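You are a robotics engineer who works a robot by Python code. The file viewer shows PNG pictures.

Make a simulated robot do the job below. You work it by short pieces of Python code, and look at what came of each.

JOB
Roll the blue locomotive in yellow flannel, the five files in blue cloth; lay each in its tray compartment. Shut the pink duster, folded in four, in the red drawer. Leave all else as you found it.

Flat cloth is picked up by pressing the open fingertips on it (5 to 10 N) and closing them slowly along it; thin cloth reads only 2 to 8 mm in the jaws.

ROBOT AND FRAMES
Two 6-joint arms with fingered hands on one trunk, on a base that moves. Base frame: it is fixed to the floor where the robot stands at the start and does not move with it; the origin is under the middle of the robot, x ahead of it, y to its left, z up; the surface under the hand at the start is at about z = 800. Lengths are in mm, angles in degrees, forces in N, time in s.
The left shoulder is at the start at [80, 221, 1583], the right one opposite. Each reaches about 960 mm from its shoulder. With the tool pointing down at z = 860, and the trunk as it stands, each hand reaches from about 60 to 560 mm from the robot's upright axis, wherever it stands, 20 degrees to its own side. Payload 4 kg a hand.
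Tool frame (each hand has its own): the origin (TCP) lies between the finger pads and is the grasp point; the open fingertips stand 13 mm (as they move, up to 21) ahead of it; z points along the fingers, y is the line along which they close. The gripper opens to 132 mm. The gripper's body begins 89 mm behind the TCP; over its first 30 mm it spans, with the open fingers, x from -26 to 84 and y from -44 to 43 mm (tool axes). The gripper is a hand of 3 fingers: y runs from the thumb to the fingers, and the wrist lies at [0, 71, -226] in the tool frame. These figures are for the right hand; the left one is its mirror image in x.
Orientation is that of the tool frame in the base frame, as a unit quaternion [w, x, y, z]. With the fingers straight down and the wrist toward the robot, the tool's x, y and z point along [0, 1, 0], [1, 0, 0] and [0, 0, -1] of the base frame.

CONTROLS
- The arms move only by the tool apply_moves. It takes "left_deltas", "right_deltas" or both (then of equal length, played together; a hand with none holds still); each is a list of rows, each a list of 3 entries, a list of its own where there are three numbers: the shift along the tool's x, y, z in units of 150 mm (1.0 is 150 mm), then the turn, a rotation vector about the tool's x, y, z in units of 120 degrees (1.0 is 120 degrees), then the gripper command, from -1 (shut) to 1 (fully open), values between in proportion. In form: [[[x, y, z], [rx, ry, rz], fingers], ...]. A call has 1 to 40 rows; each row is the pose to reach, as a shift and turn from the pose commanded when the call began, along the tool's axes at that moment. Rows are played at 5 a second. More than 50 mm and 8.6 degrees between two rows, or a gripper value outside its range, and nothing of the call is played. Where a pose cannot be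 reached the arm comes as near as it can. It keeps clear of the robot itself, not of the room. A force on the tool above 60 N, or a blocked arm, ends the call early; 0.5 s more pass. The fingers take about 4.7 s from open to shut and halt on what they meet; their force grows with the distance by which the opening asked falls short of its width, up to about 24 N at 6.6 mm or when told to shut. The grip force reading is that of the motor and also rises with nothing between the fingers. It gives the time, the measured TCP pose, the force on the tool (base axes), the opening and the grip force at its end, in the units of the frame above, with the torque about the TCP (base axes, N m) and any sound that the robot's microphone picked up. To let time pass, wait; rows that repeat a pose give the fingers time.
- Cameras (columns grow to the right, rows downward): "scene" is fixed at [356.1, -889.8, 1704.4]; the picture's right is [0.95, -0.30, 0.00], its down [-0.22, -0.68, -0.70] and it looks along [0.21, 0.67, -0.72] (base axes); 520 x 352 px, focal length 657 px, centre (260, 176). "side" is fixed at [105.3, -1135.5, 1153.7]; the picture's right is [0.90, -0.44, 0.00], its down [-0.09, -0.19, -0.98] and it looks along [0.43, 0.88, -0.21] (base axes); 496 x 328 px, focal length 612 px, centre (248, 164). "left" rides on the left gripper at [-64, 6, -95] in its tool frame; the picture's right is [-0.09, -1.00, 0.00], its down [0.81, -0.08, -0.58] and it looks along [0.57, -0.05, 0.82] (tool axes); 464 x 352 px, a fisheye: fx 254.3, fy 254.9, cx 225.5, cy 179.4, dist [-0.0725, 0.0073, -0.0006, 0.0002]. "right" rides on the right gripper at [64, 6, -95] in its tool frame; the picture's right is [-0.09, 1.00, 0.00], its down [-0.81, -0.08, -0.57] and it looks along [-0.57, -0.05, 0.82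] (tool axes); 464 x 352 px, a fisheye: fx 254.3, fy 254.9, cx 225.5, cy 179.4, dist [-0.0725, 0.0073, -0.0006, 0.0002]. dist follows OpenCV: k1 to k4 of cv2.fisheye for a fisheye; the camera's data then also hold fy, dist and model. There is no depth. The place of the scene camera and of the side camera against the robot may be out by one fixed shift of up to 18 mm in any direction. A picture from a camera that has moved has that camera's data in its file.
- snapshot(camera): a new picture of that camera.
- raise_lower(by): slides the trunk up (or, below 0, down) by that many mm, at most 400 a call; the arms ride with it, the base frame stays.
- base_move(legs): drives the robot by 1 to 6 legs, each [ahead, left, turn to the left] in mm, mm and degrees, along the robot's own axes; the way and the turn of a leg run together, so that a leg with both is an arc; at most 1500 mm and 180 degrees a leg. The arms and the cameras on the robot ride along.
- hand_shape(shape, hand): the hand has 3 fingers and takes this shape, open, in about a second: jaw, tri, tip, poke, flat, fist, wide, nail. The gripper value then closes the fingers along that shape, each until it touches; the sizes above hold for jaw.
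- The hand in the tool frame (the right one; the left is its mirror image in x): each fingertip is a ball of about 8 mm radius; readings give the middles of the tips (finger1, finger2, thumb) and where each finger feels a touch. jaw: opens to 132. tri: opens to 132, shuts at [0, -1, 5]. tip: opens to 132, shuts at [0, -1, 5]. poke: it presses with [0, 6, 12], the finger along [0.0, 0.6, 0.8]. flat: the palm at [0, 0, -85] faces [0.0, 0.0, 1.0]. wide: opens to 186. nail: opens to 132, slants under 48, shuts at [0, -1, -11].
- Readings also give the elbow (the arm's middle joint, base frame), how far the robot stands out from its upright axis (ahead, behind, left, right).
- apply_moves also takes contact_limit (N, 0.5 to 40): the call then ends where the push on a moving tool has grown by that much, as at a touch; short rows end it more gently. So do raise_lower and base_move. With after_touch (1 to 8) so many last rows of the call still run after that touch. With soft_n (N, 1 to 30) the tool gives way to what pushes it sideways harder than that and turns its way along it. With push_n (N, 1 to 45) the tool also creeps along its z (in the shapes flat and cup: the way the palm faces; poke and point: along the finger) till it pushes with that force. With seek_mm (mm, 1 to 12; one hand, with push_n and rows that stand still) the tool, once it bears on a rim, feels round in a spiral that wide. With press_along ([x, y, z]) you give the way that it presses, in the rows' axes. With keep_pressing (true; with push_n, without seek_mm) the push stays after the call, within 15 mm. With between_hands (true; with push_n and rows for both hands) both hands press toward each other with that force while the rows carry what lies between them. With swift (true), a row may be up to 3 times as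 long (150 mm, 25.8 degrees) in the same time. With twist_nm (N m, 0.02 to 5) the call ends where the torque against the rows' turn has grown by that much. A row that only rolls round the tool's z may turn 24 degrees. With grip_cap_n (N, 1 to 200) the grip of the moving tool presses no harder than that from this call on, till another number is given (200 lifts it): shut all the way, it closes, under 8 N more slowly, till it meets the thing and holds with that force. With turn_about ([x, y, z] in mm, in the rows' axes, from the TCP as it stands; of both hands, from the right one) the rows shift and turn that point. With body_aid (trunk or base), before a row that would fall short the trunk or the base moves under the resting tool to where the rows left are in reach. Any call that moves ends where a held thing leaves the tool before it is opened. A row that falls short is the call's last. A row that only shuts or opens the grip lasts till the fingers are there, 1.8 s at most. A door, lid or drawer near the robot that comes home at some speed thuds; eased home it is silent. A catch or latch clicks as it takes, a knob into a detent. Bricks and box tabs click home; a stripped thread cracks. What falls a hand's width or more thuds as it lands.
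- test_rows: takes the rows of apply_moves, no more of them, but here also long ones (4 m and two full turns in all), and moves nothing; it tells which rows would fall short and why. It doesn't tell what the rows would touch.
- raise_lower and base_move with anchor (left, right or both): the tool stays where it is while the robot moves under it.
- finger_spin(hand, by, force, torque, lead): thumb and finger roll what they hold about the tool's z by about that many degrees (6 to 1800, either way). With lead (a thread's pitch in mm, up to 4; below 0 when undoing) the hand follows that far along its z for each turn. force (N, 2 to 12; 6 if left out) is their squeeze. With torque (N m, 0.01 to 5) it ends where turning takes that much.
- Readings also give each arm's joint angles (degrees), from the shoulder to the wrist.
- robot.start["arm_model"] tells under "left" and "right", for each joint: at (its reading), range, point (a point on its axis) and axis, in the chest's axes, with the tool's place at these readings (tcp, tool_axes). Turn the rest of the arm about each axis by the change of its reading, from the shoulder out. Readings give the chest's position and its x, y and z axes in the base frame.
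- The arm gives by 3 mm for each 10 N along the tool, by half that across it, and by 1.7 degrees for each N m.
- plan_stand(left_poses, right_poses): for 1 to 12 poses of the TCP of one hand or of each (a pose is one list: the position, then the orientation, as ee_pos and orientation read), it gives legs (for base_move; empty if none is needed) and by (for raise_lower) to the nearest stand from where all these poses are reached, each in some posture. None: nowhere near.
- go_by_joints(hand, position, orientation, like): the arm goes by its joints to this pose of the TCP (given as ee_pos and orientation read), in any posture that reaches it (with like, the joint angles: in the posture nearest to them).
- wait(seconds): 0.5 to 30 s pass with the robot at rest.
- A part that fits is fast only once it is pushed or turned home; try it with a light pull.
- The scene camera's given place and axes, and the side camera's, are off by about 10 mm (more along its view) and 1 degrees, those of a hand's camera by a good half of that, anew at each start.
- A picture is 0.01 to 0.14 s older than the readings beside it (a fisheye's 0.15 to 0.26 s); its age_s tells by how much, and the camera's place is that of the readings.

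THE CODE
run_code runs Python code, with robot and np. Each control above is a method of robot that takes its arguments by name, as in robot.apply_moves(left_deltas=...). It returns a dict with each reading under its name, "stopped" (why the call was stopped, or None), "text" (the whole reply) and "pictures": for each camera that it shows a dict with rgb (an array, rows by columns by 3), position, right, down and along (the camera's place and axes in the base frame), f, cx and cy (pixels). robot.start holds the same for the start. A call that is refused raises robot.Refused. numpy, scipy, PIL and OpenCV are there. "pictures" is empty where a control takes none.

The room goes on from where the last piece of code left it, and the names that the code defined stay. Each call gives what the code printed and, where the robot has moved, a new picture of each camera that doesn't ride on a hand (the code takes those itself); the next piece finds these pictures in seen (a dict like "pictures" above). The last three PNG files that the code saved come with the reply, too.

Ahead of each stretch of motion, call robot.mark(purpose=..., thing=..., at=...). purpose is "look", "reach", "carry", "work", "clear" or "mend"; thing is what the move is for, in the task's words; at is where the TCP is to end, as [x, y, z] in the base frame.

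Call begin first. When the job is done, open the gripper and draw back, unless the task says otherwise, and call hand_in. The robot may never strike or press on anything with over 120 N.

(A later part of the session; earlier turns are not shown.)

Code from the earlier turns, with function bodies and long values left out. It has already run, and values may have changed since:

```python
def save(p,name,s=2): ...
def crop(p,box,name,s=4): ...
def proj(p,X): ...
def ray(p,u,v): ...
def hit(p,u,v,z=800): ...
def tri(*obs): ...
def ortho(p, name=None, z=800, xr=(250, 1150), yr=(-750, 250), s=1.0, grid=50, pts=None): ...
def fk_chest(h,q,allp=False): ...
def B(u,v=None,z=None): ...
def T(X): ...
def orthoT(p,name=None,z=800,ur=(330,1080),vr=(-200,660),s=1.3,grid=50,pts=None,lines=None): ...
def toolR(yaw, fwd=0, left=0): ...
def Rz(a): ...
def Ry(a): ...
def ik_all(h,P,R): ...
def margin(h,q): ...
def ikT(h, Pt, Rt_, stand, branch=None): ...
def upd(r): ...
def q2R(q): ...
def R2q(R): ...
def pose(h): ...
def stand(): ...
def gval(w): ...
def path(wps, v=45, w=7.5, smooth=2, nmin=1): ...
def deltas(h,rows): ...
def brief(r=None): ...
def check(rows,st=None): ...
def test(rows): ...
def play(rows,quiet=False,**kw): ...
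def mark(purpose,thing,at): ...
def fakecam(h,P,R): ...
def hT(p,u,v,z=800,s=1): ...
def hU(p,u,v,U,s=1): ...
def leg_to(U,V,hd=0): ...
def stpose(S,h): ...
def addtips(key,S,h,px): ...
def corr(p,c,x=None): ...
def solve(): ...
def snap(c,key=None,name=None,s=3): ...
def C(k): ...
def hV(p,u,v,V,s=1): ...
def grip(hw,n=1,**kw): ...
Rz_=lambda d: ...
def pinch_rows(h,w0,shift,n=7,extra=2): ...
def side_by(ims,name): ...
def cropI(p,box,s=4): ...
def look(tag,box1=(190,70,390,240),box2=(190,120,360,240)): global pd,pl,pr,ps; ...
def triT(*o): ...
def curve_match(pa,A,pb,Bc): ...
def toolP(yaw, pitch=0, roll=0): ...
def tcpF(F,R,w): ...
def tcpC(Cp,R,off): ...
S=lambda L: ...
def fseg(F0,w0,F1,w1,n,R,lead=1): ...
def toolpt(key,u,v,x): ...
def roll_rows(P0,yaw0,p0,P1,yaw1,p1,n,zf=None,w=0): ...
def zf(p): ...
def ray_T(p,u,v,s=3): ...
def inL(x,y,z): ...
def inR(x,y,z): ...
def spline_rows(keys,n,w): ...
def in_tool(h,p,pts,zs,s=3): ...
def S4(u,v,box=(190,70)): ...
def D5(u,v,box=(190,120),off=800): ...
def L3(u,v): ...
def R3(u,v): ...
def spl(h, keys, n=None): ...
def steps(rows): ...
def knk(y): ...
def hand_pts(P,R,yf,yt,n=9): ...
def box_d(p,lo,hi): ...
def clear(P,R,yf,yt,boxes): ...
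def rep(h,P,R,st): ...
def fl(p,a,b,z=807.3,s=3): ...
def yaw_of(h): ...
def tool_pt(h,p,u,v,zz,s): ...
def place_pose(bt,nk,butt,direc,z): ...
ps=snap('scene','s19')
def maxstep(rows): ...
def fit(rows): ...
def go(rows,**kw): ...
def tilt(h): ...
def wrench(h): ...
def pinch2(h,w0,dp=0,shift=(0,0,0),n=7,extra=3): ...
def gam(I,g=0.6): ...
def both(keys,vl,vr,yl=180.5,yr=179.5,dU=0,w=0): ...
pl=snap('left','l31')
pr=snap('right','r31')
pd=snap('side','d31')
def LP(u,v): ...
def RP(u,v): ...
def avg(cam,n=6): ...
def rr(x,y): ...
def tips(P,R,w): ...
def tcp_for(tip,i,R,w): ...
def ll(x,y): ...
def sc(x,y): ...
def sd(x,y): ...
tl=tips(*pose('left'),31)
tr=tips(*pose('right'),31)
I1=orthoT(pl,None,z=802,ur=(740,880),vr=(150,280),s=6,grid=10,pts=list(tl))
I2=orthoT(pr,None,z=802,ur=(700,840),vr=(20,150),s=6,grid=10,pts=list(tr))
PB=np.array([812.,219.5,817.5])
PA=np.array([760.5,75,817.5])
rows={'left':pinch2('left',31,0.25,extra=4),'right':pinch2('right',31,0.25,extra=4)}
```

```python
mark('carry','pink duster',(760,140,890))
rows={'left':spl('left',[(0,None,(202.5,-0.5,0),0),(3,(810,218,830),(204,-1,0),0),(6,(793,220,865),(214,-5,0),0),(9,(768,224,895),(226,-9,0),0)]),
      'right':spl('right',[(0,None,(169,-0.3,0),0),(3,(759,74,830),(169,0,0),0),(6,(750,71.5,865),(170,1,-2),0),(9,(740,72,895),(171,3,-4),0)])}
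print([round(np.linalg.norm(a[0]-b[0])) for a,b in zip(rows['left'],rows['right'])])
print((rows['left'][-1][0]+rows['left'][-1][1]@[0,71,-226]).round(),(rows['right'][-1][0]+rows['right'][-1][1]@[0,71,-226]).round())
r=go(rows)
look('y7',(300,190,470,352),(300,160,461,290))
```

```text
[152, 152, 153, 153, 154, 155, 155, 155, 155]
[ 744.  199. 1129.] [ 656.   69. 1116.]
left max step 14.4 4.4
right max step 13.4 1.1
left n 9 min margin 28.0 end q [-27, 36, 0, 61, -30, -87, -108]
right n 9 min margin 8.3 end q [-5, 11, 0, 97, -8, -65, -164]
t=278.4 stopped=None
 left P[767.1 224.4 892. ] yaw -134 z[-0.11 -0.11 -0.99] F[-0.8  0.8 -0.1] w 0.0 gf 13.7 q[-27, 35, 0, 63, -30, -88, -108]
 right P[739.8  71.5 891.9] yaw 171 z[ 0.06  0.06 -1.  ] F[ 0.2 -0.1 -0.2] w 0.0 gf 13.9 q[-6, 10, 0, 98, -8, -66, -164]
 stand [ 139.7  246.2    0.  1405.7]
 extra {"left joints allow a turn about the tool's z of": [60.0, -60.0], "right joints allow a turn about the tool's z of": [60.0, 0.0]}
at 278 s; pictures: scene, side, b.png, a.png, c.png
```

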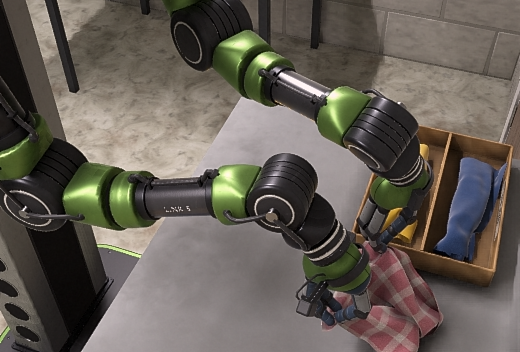

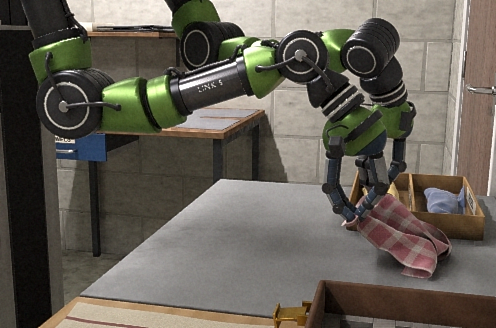

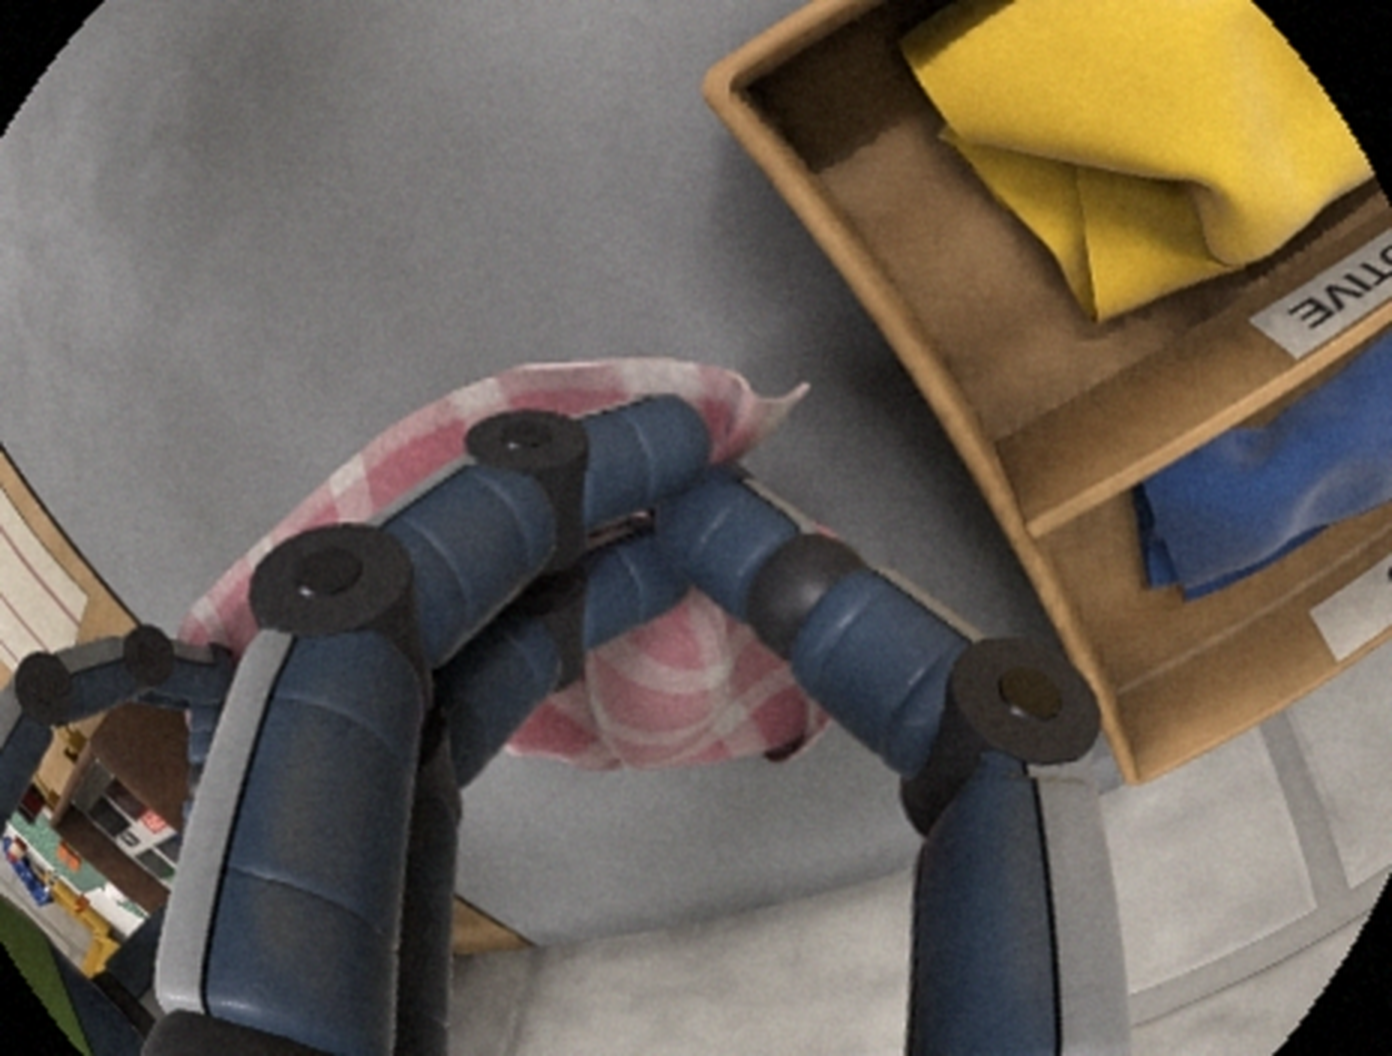

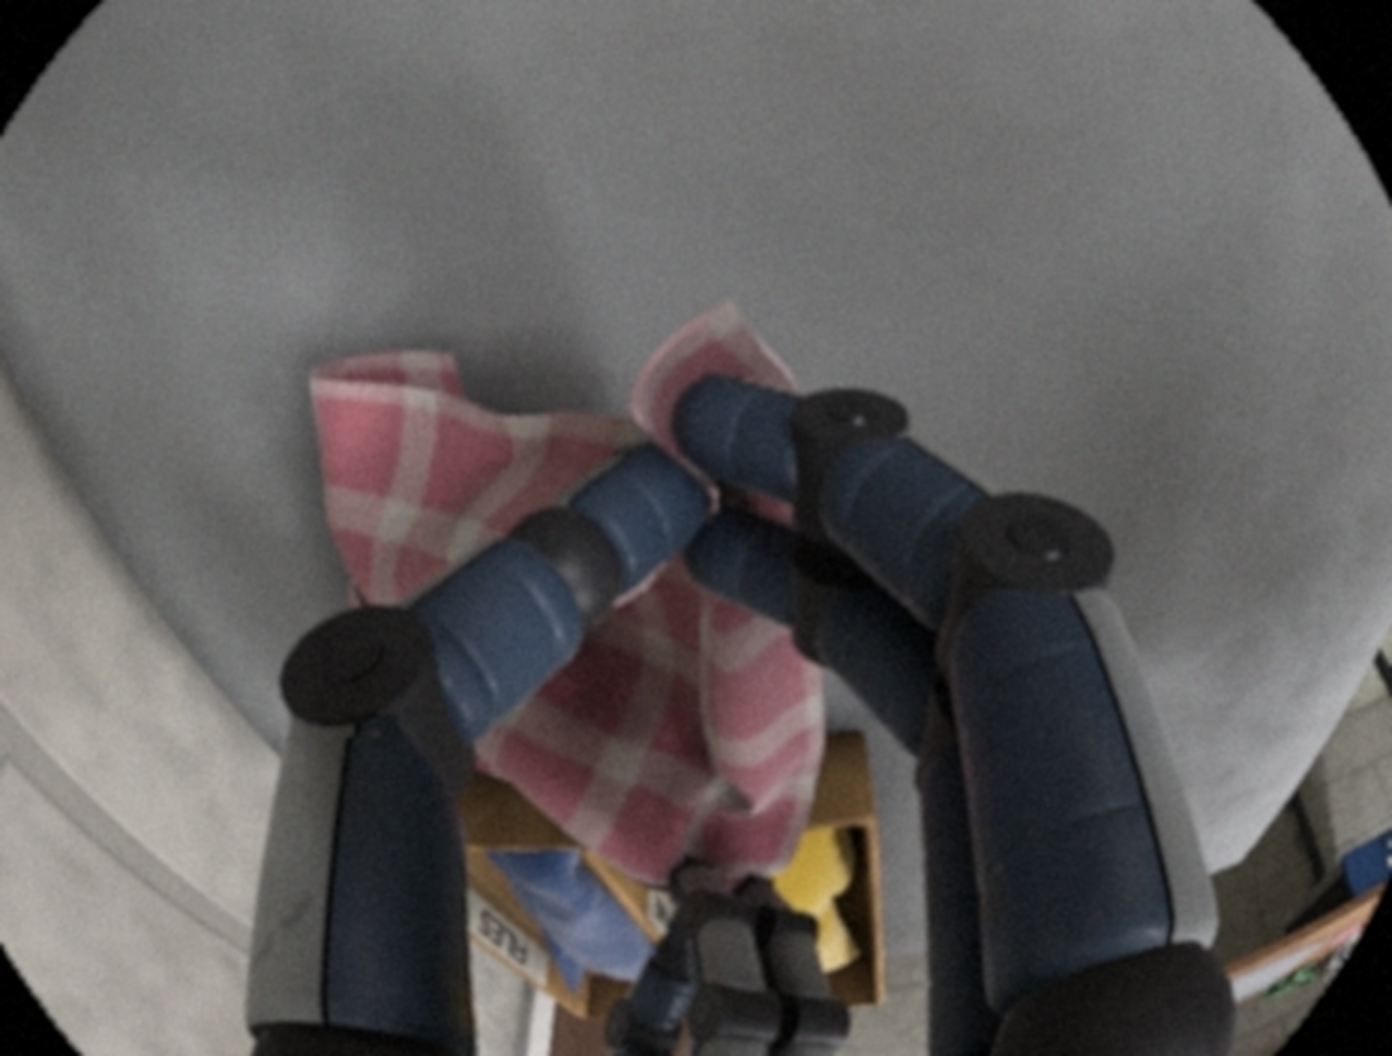

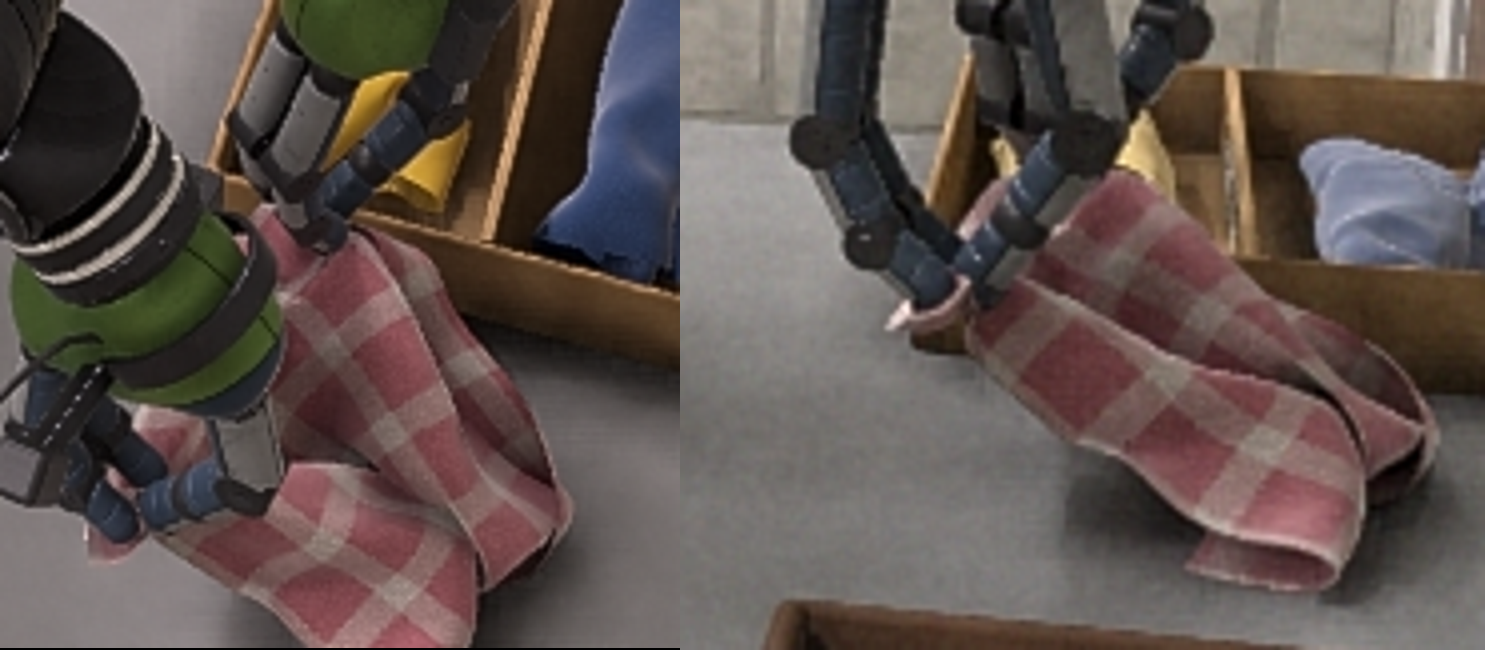

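```python
mark('carry','pink duster',(755,148,1072))
r=upd(robot.raise_lower(by=180)); brief(r)
look('y8',(310,120,480,352),(310,90,471,290))
```

```text
t=281.0 stopped=None
 left P[ 766.7  223.7 1071.3] yaw -134 z[-0.11 -0.11 -0.99] F[-0.9  0.9 -0.4] w 0.0 gf 13.7 q[-27, 35, 0, 63, -30, -88, -108]
 right P[ 739.4   71.2 1071. ] yaw 171 z[ 0.06  0.06 -1.  ] F[ 0.2 -0.1 -0.5] w 0.0 gf 14.1 q[-6, 10, 0, 98, -8, -66, -164]
 stand [ 139.4  246.2    0.  1585.6]
at 283 s; pictures: scene, side, b.png, a.png, c.png
```

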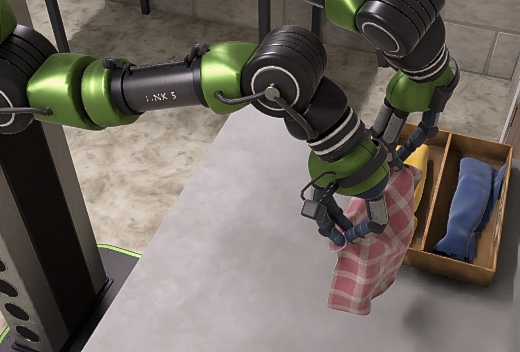

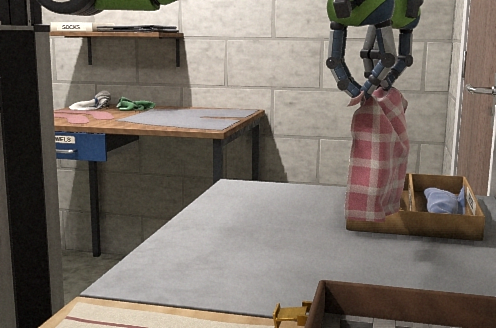

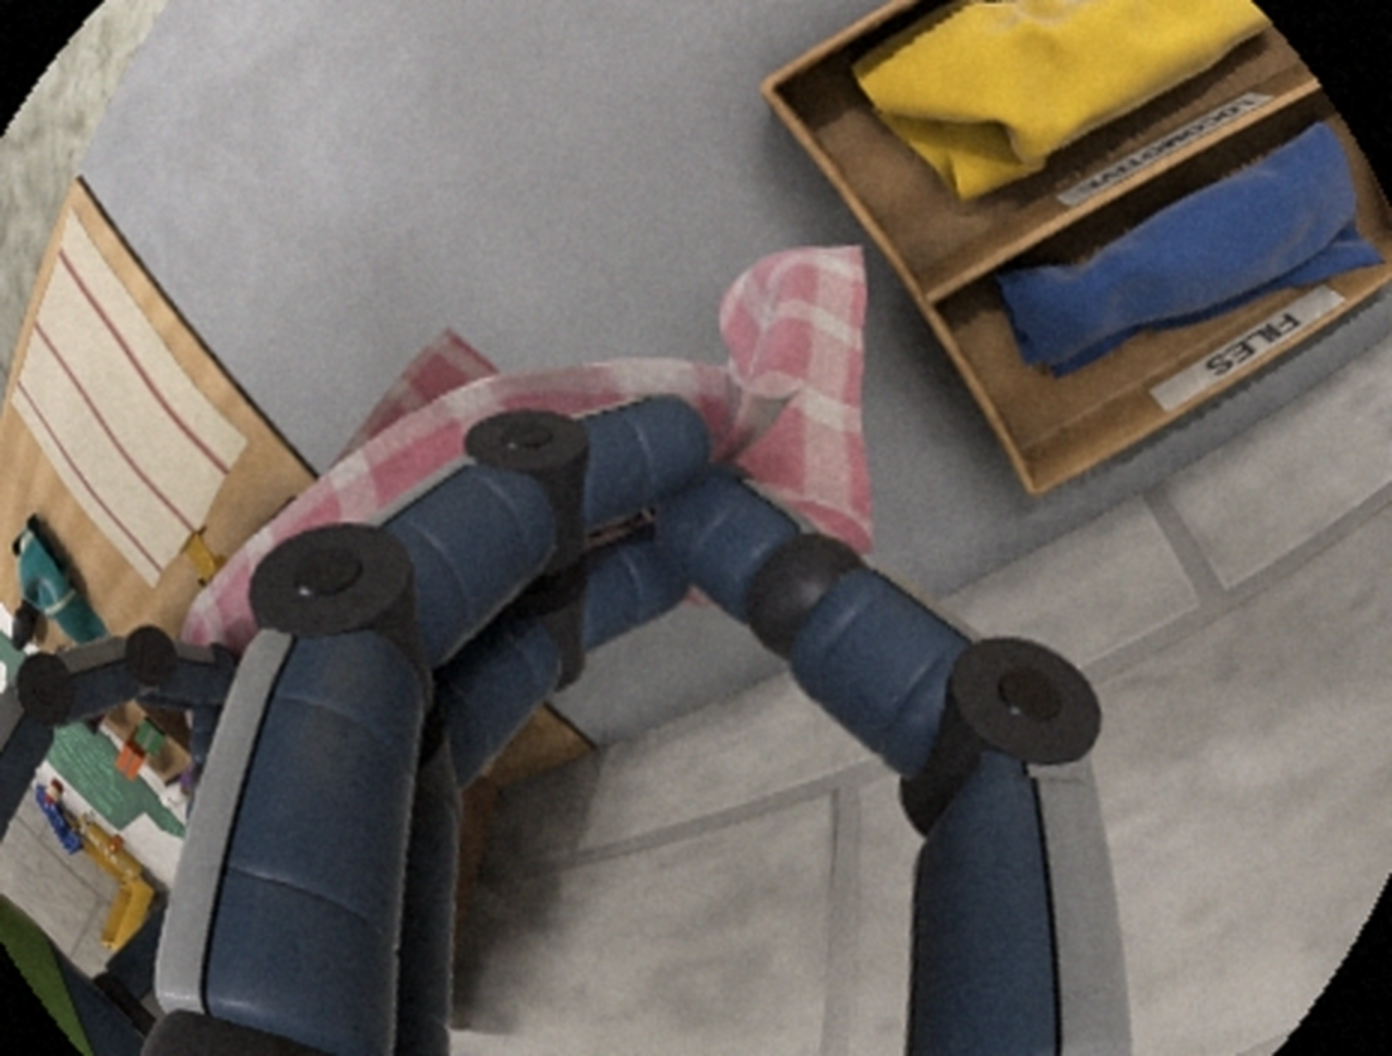

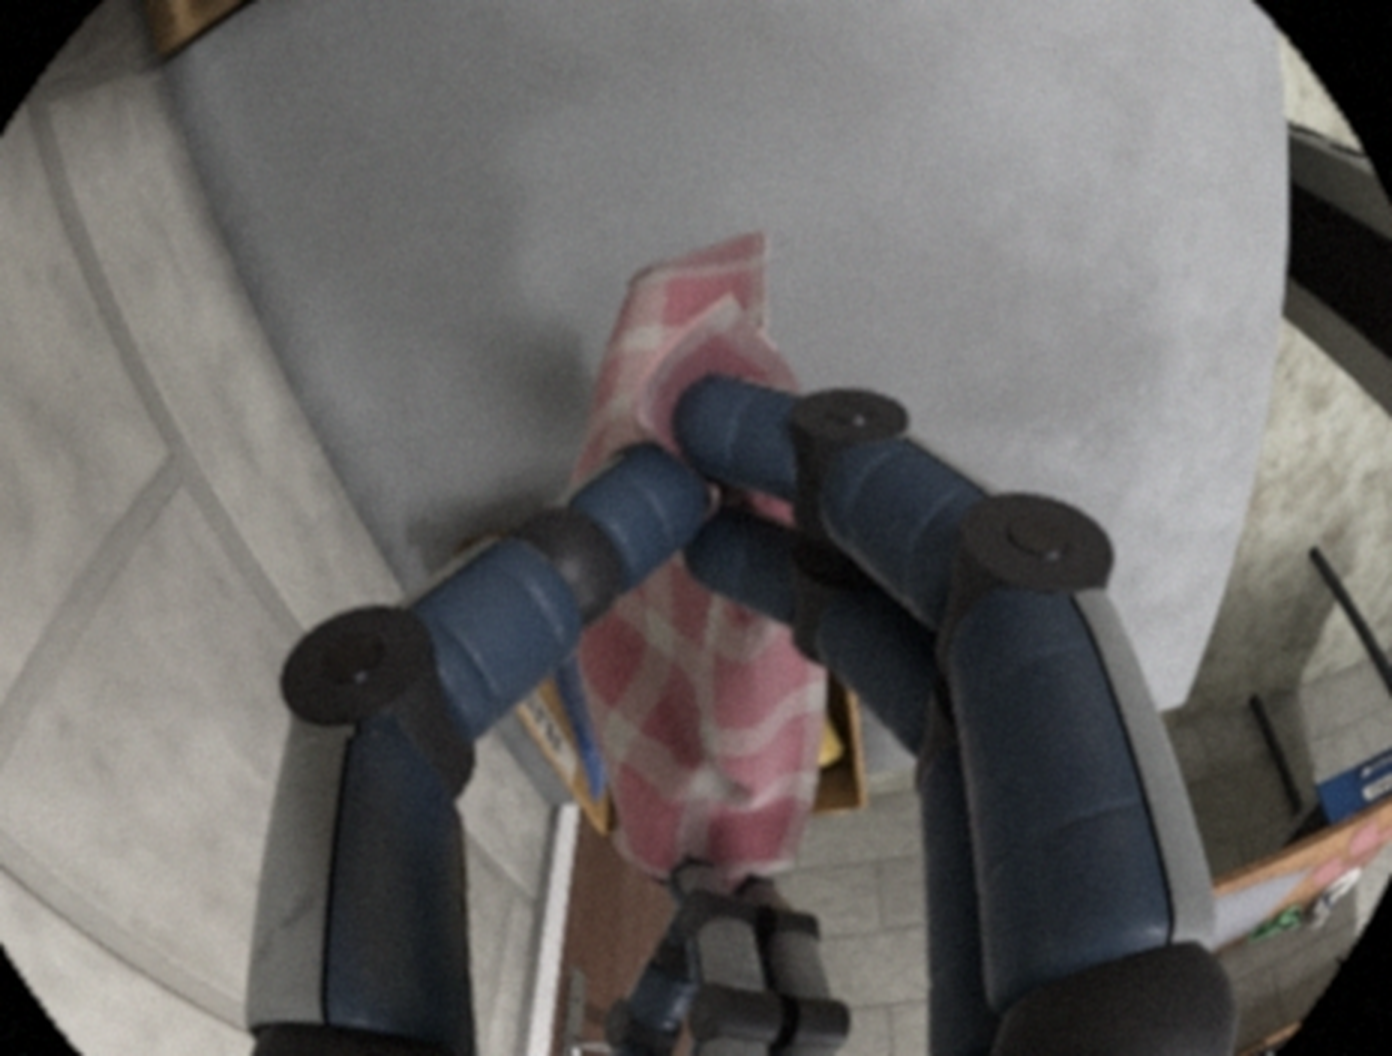

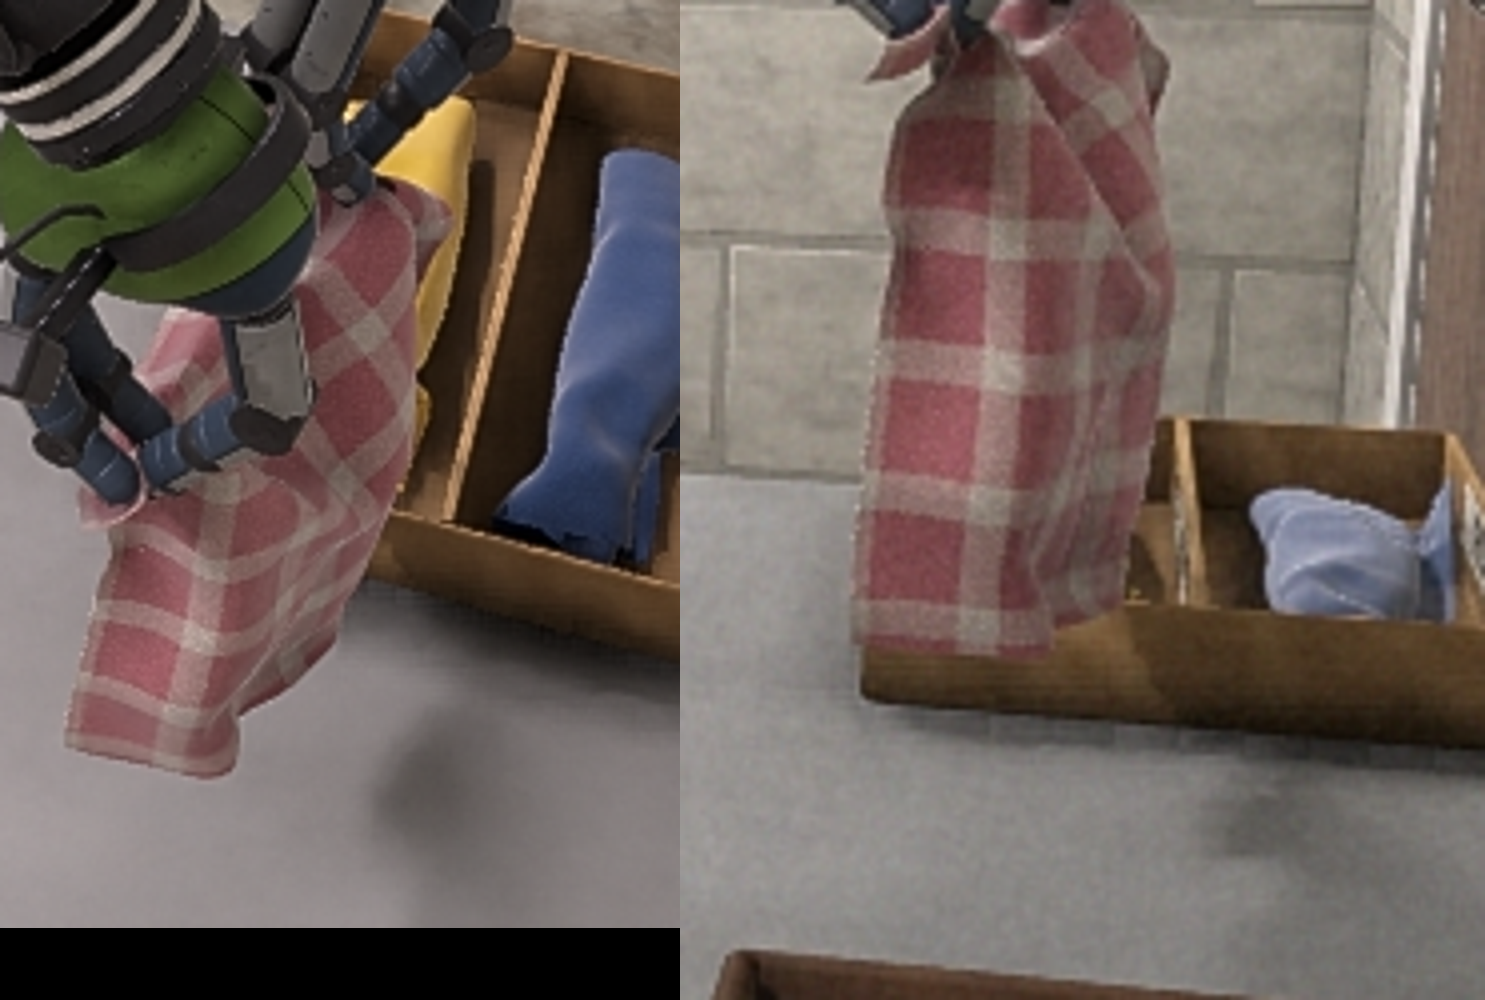

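```python
def sc(x,y): return (ps,310+x/4,120+y/4)
def sd(x,y): return (pd,310+(x-680)/5,90+y/5)
print('D',triT(sc(65,742),sd(853,647),ll(449,328),rr(765,232)))
print('bend',triT(sc(232,770),sd(1050,655)))
print('C',triT(ll(862,246),sc(335,645)))
def pair(keys,n=None):
    # keys: (t,Uc,Vc,z,dU,dV,dz,(yawL,pitL,rollL),(yawR,pitR,rollR)); left = centre+d/2
    out={}
    for h,s,j in (('left',1,7),('right',-1,8)):
        ks=[]
        for k in keys:
            P=None if k[1] is None else np.array([k[1]+s*k[4]/2,k[2]+s*k[5]/2,k[3]+s*k[6]/2])
            ks.append((k[0],P,k[j],0))
        out[h]=spl(h,ks,n)
    return out
st=(20,250,0,1585.6)
for Uc,z in ((440,1030),(540,950),(640,895),(580,870),(525,824)):
    for yl,pl_,rr_ in ((240,-12,-6),(260,-12,-10)):
        PL=np.array([Uc-10,330,z]);PR=np.array([Uc+10,170,z]); RL=toolP(yl,pl_); RR=toolP(175,3,rr_)
        print(Uc,z,yl,rep('left',PL,RL,st),rep('right',PR,RR,st),round(np.linalg.norm(PL+RL@[0,71,-226]-PR-RR@[0,71,-226])))
```

```text
D (array([719.1,  91.9, 872.3]), array([0.6, 4. , 5.2, 2.7]))
bend (array([780.1, 101.7, 872.4]), array([1., 1.]))
C (array([804.7, 248.5, 770.5]), array([6.4, 6.4]))
440 1030 240 ([-26, -3, 0, 108, -29, -102, -101], 13) ([-24, -13, 0, 115, -18, -63, -146], 26) 166
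440 1030 260 ([-26, -1, 0, 107, -29, -111, -83], 4) ([-22, -14, 0, 116, -13, -60, -148], 24) 181
540 950 240 ([-21, 11, 0, 78, -28, -85, -98], 30) ([-18, 2, 0, 87, -16, -48, -148], 24) 166
540 950 260 ([-21, 13, 0, 76, -28, -94, -80], 21) ([-16, 1, 0, 88, -10, -46, -151], 21) 181
640 895 240 ([-17, 36, 0, 29, -31, -62, -89], 27) ([-15, 21, 0, 52, -17, -31, -147], 25) 166
640 895 260 ([-17, 41, 0, 21, -30, -68, -70], 19) ([-13, 20, 0, 53, -10, -30, -152], 20) 181
580 870 240 ([-19, 23, 0, 47, -30, -68, -90], 45) ([-17, 12, 0, 61, -20, -32, -143], 29) 166
580 870 260 ([-19, 25, 0, 44, -29, -76, -72], 39) ([-15, 11, 0, 62, -13, -29, -148], 24) 181
525 824 240 ([-21, 17, 0, 48, -31, -64, -85], 46) ([-19, 6, 0, 60, -28, -26, -133], 39) 166
525 824 260 ([-21, 19, 0, 45, -29, -72, -67], 43) ([-17, 5, 0, 60, -20, -23, -140], 32) 181
at 283 s; pictures: none, as the robot has not moved
```

```python
mark('carry','pink duster',(450,250,1025))
r=upd(robot.base_move(legs=[leg_to(20,250,0)])); brief(r)
PL,_=pose('left');PR,_=pose('right'); c=(PL+PR)/2; d=PL-PR
rows=pair([(0,None,0,0,0,0,0,(226,-9,0),(171,3,-4)),
           (5,545,200,1058,5,157,0,(236,-11,0),(178,3,-5)),
           (11,445,255,1022,-24,158,0,(248,-12,0),(188,3,-7))])
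print([round(np.linalg.norm(a[0]-b[0])) for a,b in zip(rows['left'],rows['right'])])
r=go(rows)
r=upd(robot.wait(seconds=0.5))
look('y9',(130,60,330,300),(140,70,320,262))
```

```text
t=284.8 stopped=None
 left P[ 649.7  228.6 1070.3] yaw -134 z[-0.11 -0.11 -0.99] F[-1.4  0.8  0. ] w 0.0 gf 14.4 q[-27, 35, 0, 62, -30, -88, -108]
 right P[ 622.6   75.3 1070.5] yaw 171 z[ 0.06  0.06 -1.  ] F[-0.1 -0.3  0.4] w 0.0 gf 14.2 q[-6, 10, 0, 98, -8, -66, -164]
 stand [  22.6  250.3    0.  1585.3]
[156, 156, 157, 157, 157, 157, 158, 158, 159, 159, 160]
left max step 23.4 2.1
right max step 19.1 1.9
left n 11 min margin 10.8 end q [-26, -2, 0, 107, -29, -104, -93]
right n 11 min margin 7.7 end q [-21, -12, 0, 114, -4, -58, -164]
t=287.7 stopped=None
 left P[ 431.1  334.6 1022.7] yaw -112 z[-0.08 -0.19 -0.98] F[-0.9  1.4  0.3] w 0.0 gf 14.2 q[-26, -3, 0, 107, -29, -104, -94]
 right P[ 455.   176.6 1022.5] yaw -172 z[ 0.03  0.13 -0.99] F[ 0.1 -0.8  0. ] w 0.0 gf 14.4 q[-21, -12, 0, 114, -4, -58, -164]
 stand [  17.5  251.2    0.  1585.3]
 extra {"left joints allow a turn about the tool's z of": [80.0, -10.0], "right joints allow a turn about the tool's z of": [90.0, 0.0]}
at 290 s; pictures: scene, side, b.png, a.png, c.png
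```

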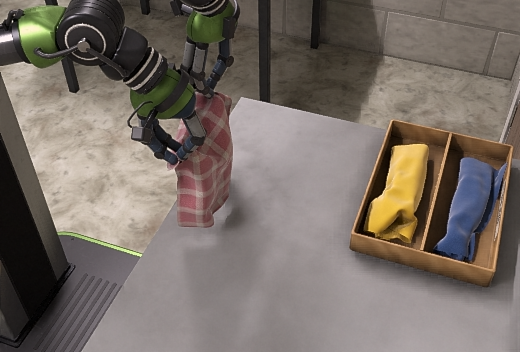

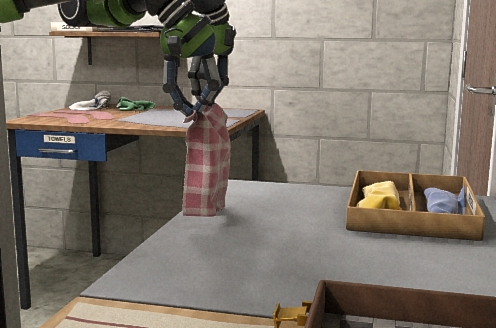

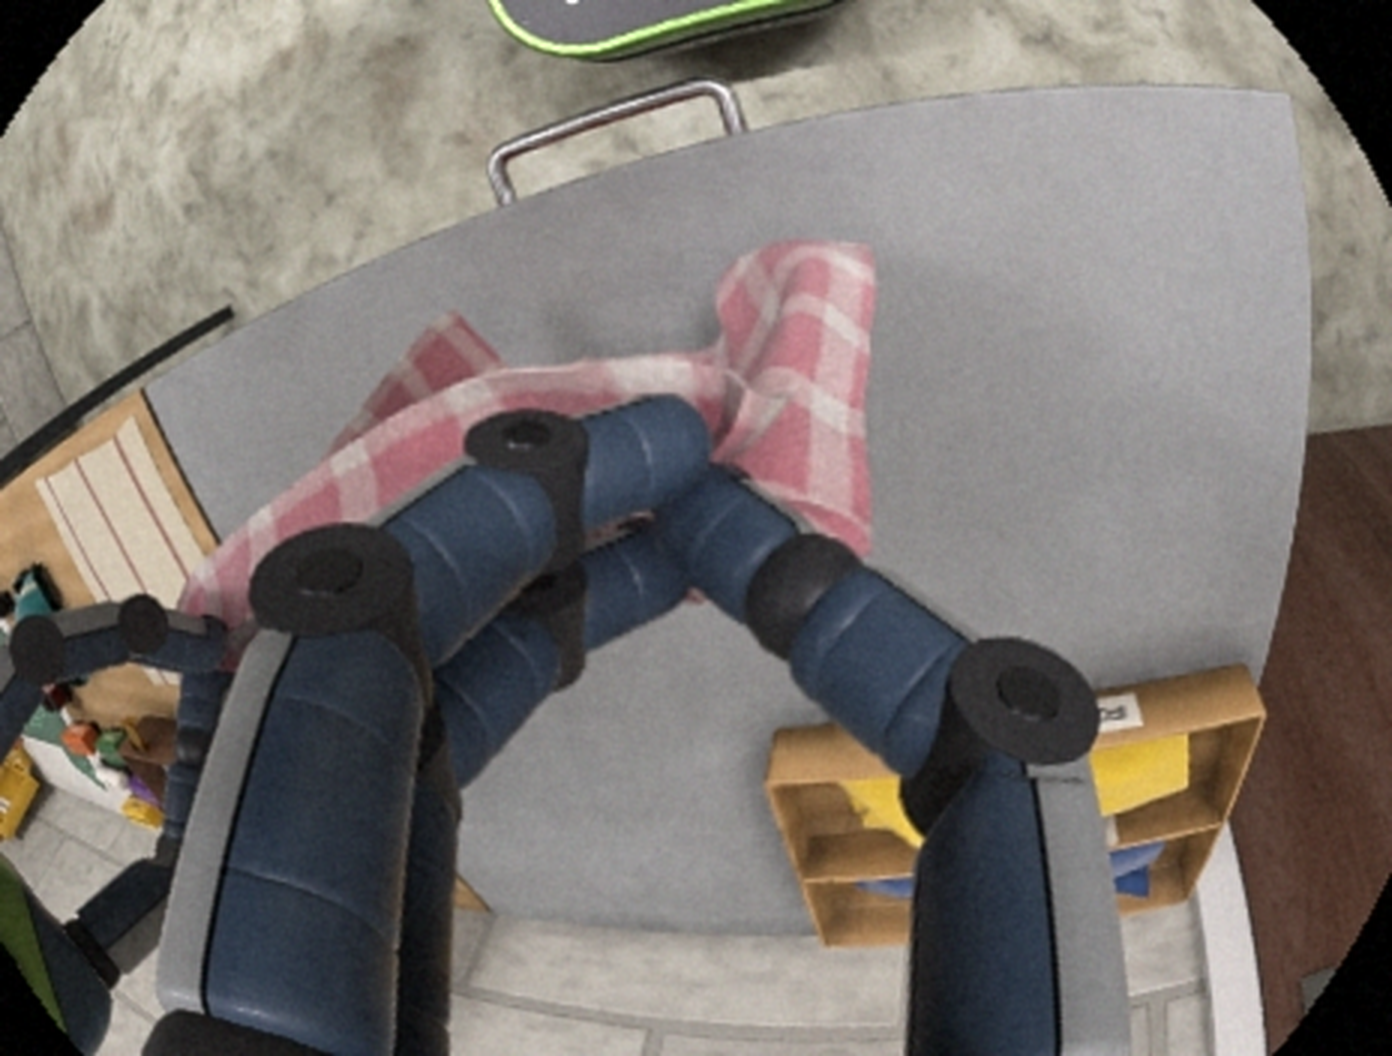

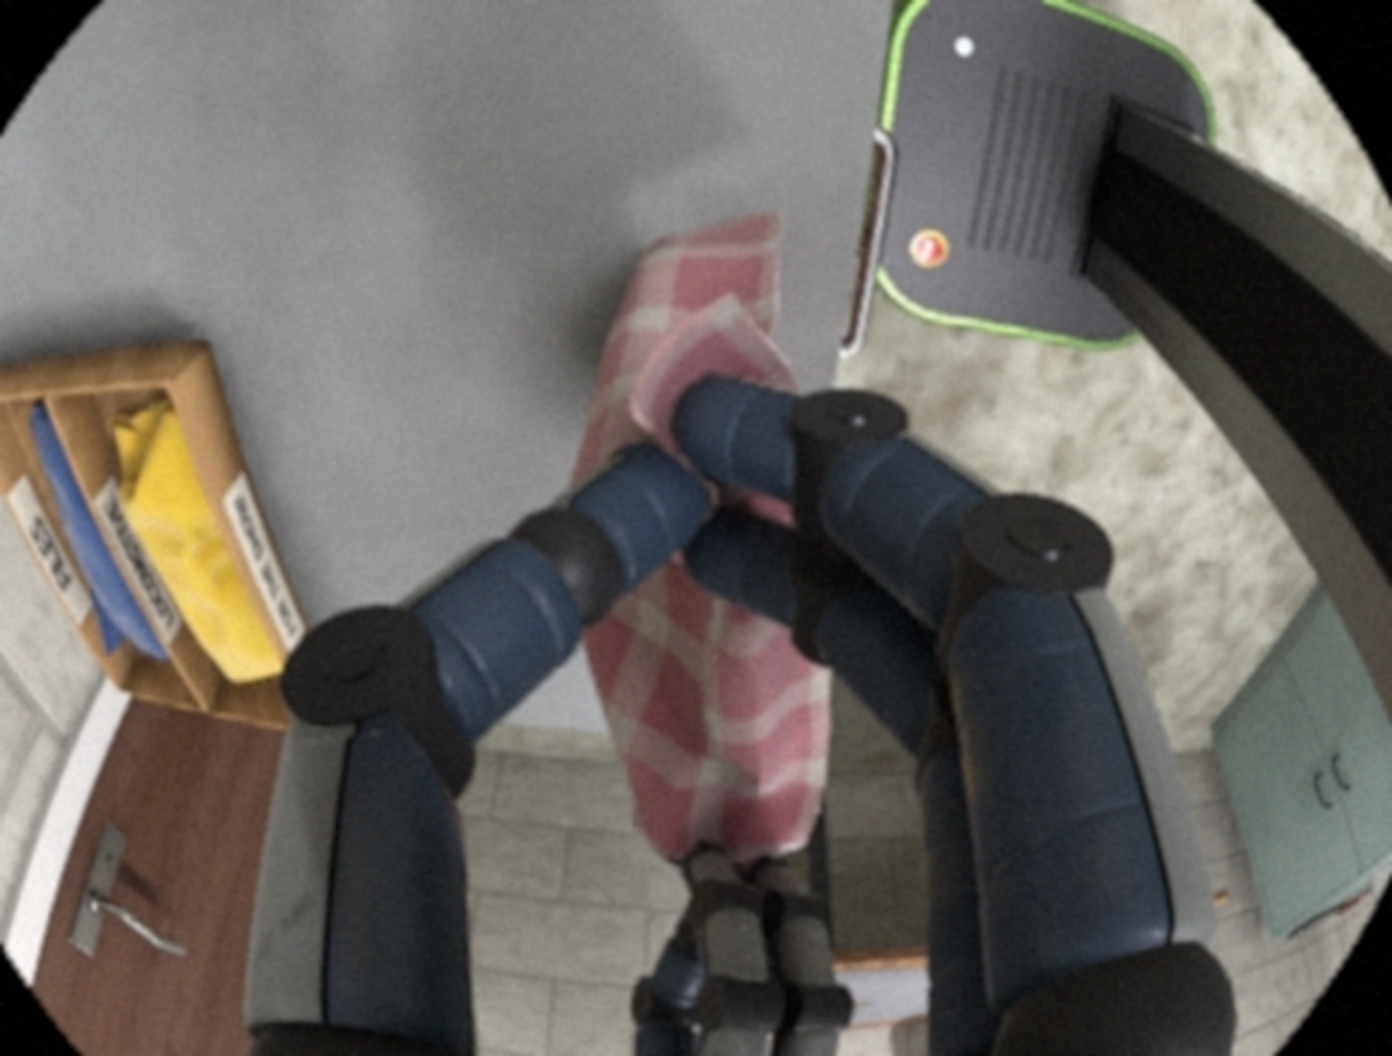

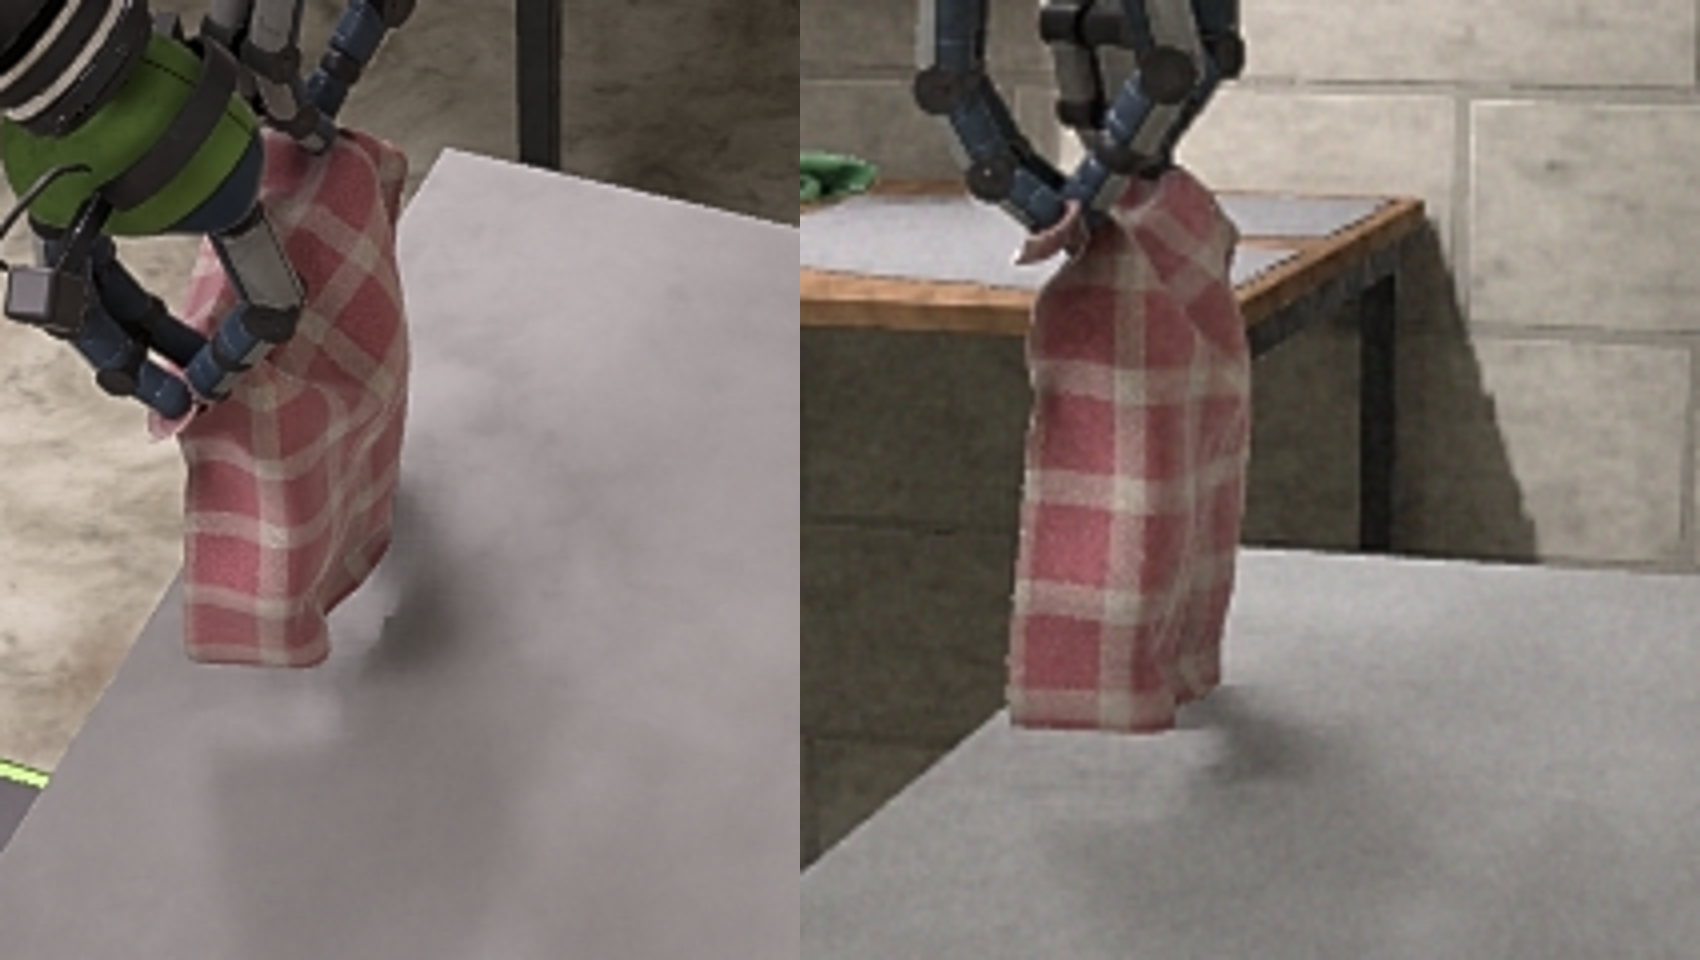

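```python
mark('work','pink duster',(600,255,925))
rows=pair([(0,None,0,0,0,0,0,(248,-12,0),(188,3,-7)),
           (3,468,255,1000,-24,158,0,(249,-12,0),(188,3,-7)),
           (8,535,256,962,-22,159,0,(252,-12,0),(187,2,-7)),
           (13,595,257,925,-20,159,0,(254,-12,0),(186,1,-7))])
r=go(rows)
look('y10',(150,100,350,300),(160,110,340,270))
```

```text
left max step 16.5 0.7
right max step 16.0 0.4
left n 13 min margin 12.0 end q [-18, 23, 0, 57, -28, -82, -84]
right n 13 min margin 2.7 end q [-14, 13, 0, 70, 0, -41, -169]
t=293.1 stopped=None
 left P[585.6 337.3 924.5] yaw -106 z[-0.05 -0.2  -0.98] F[-1.3  1.1  0.6] w 0.0 gf 14.1 q[-18, 21, 0, 60, -28, -83, -84]
 right P[606.8 177.5 925.4] yaw -174 z[ 0.01  0.12 -0.99] F[-0.1 -0.7  0.1] w 0.0 gf 13.5 q[-14, 12, 0, 72, -1, -41, -169]
 stand [  20.8  251.1    0.  1585.3]
 extra {"left joints allow a turn about the tool's z of": [70.0, -70.0], "right joints allow a turn about the tool's z of": [140.0, 0.0]}
at 293 s; pictures: scene, side, b.png, a.png, c.png
```

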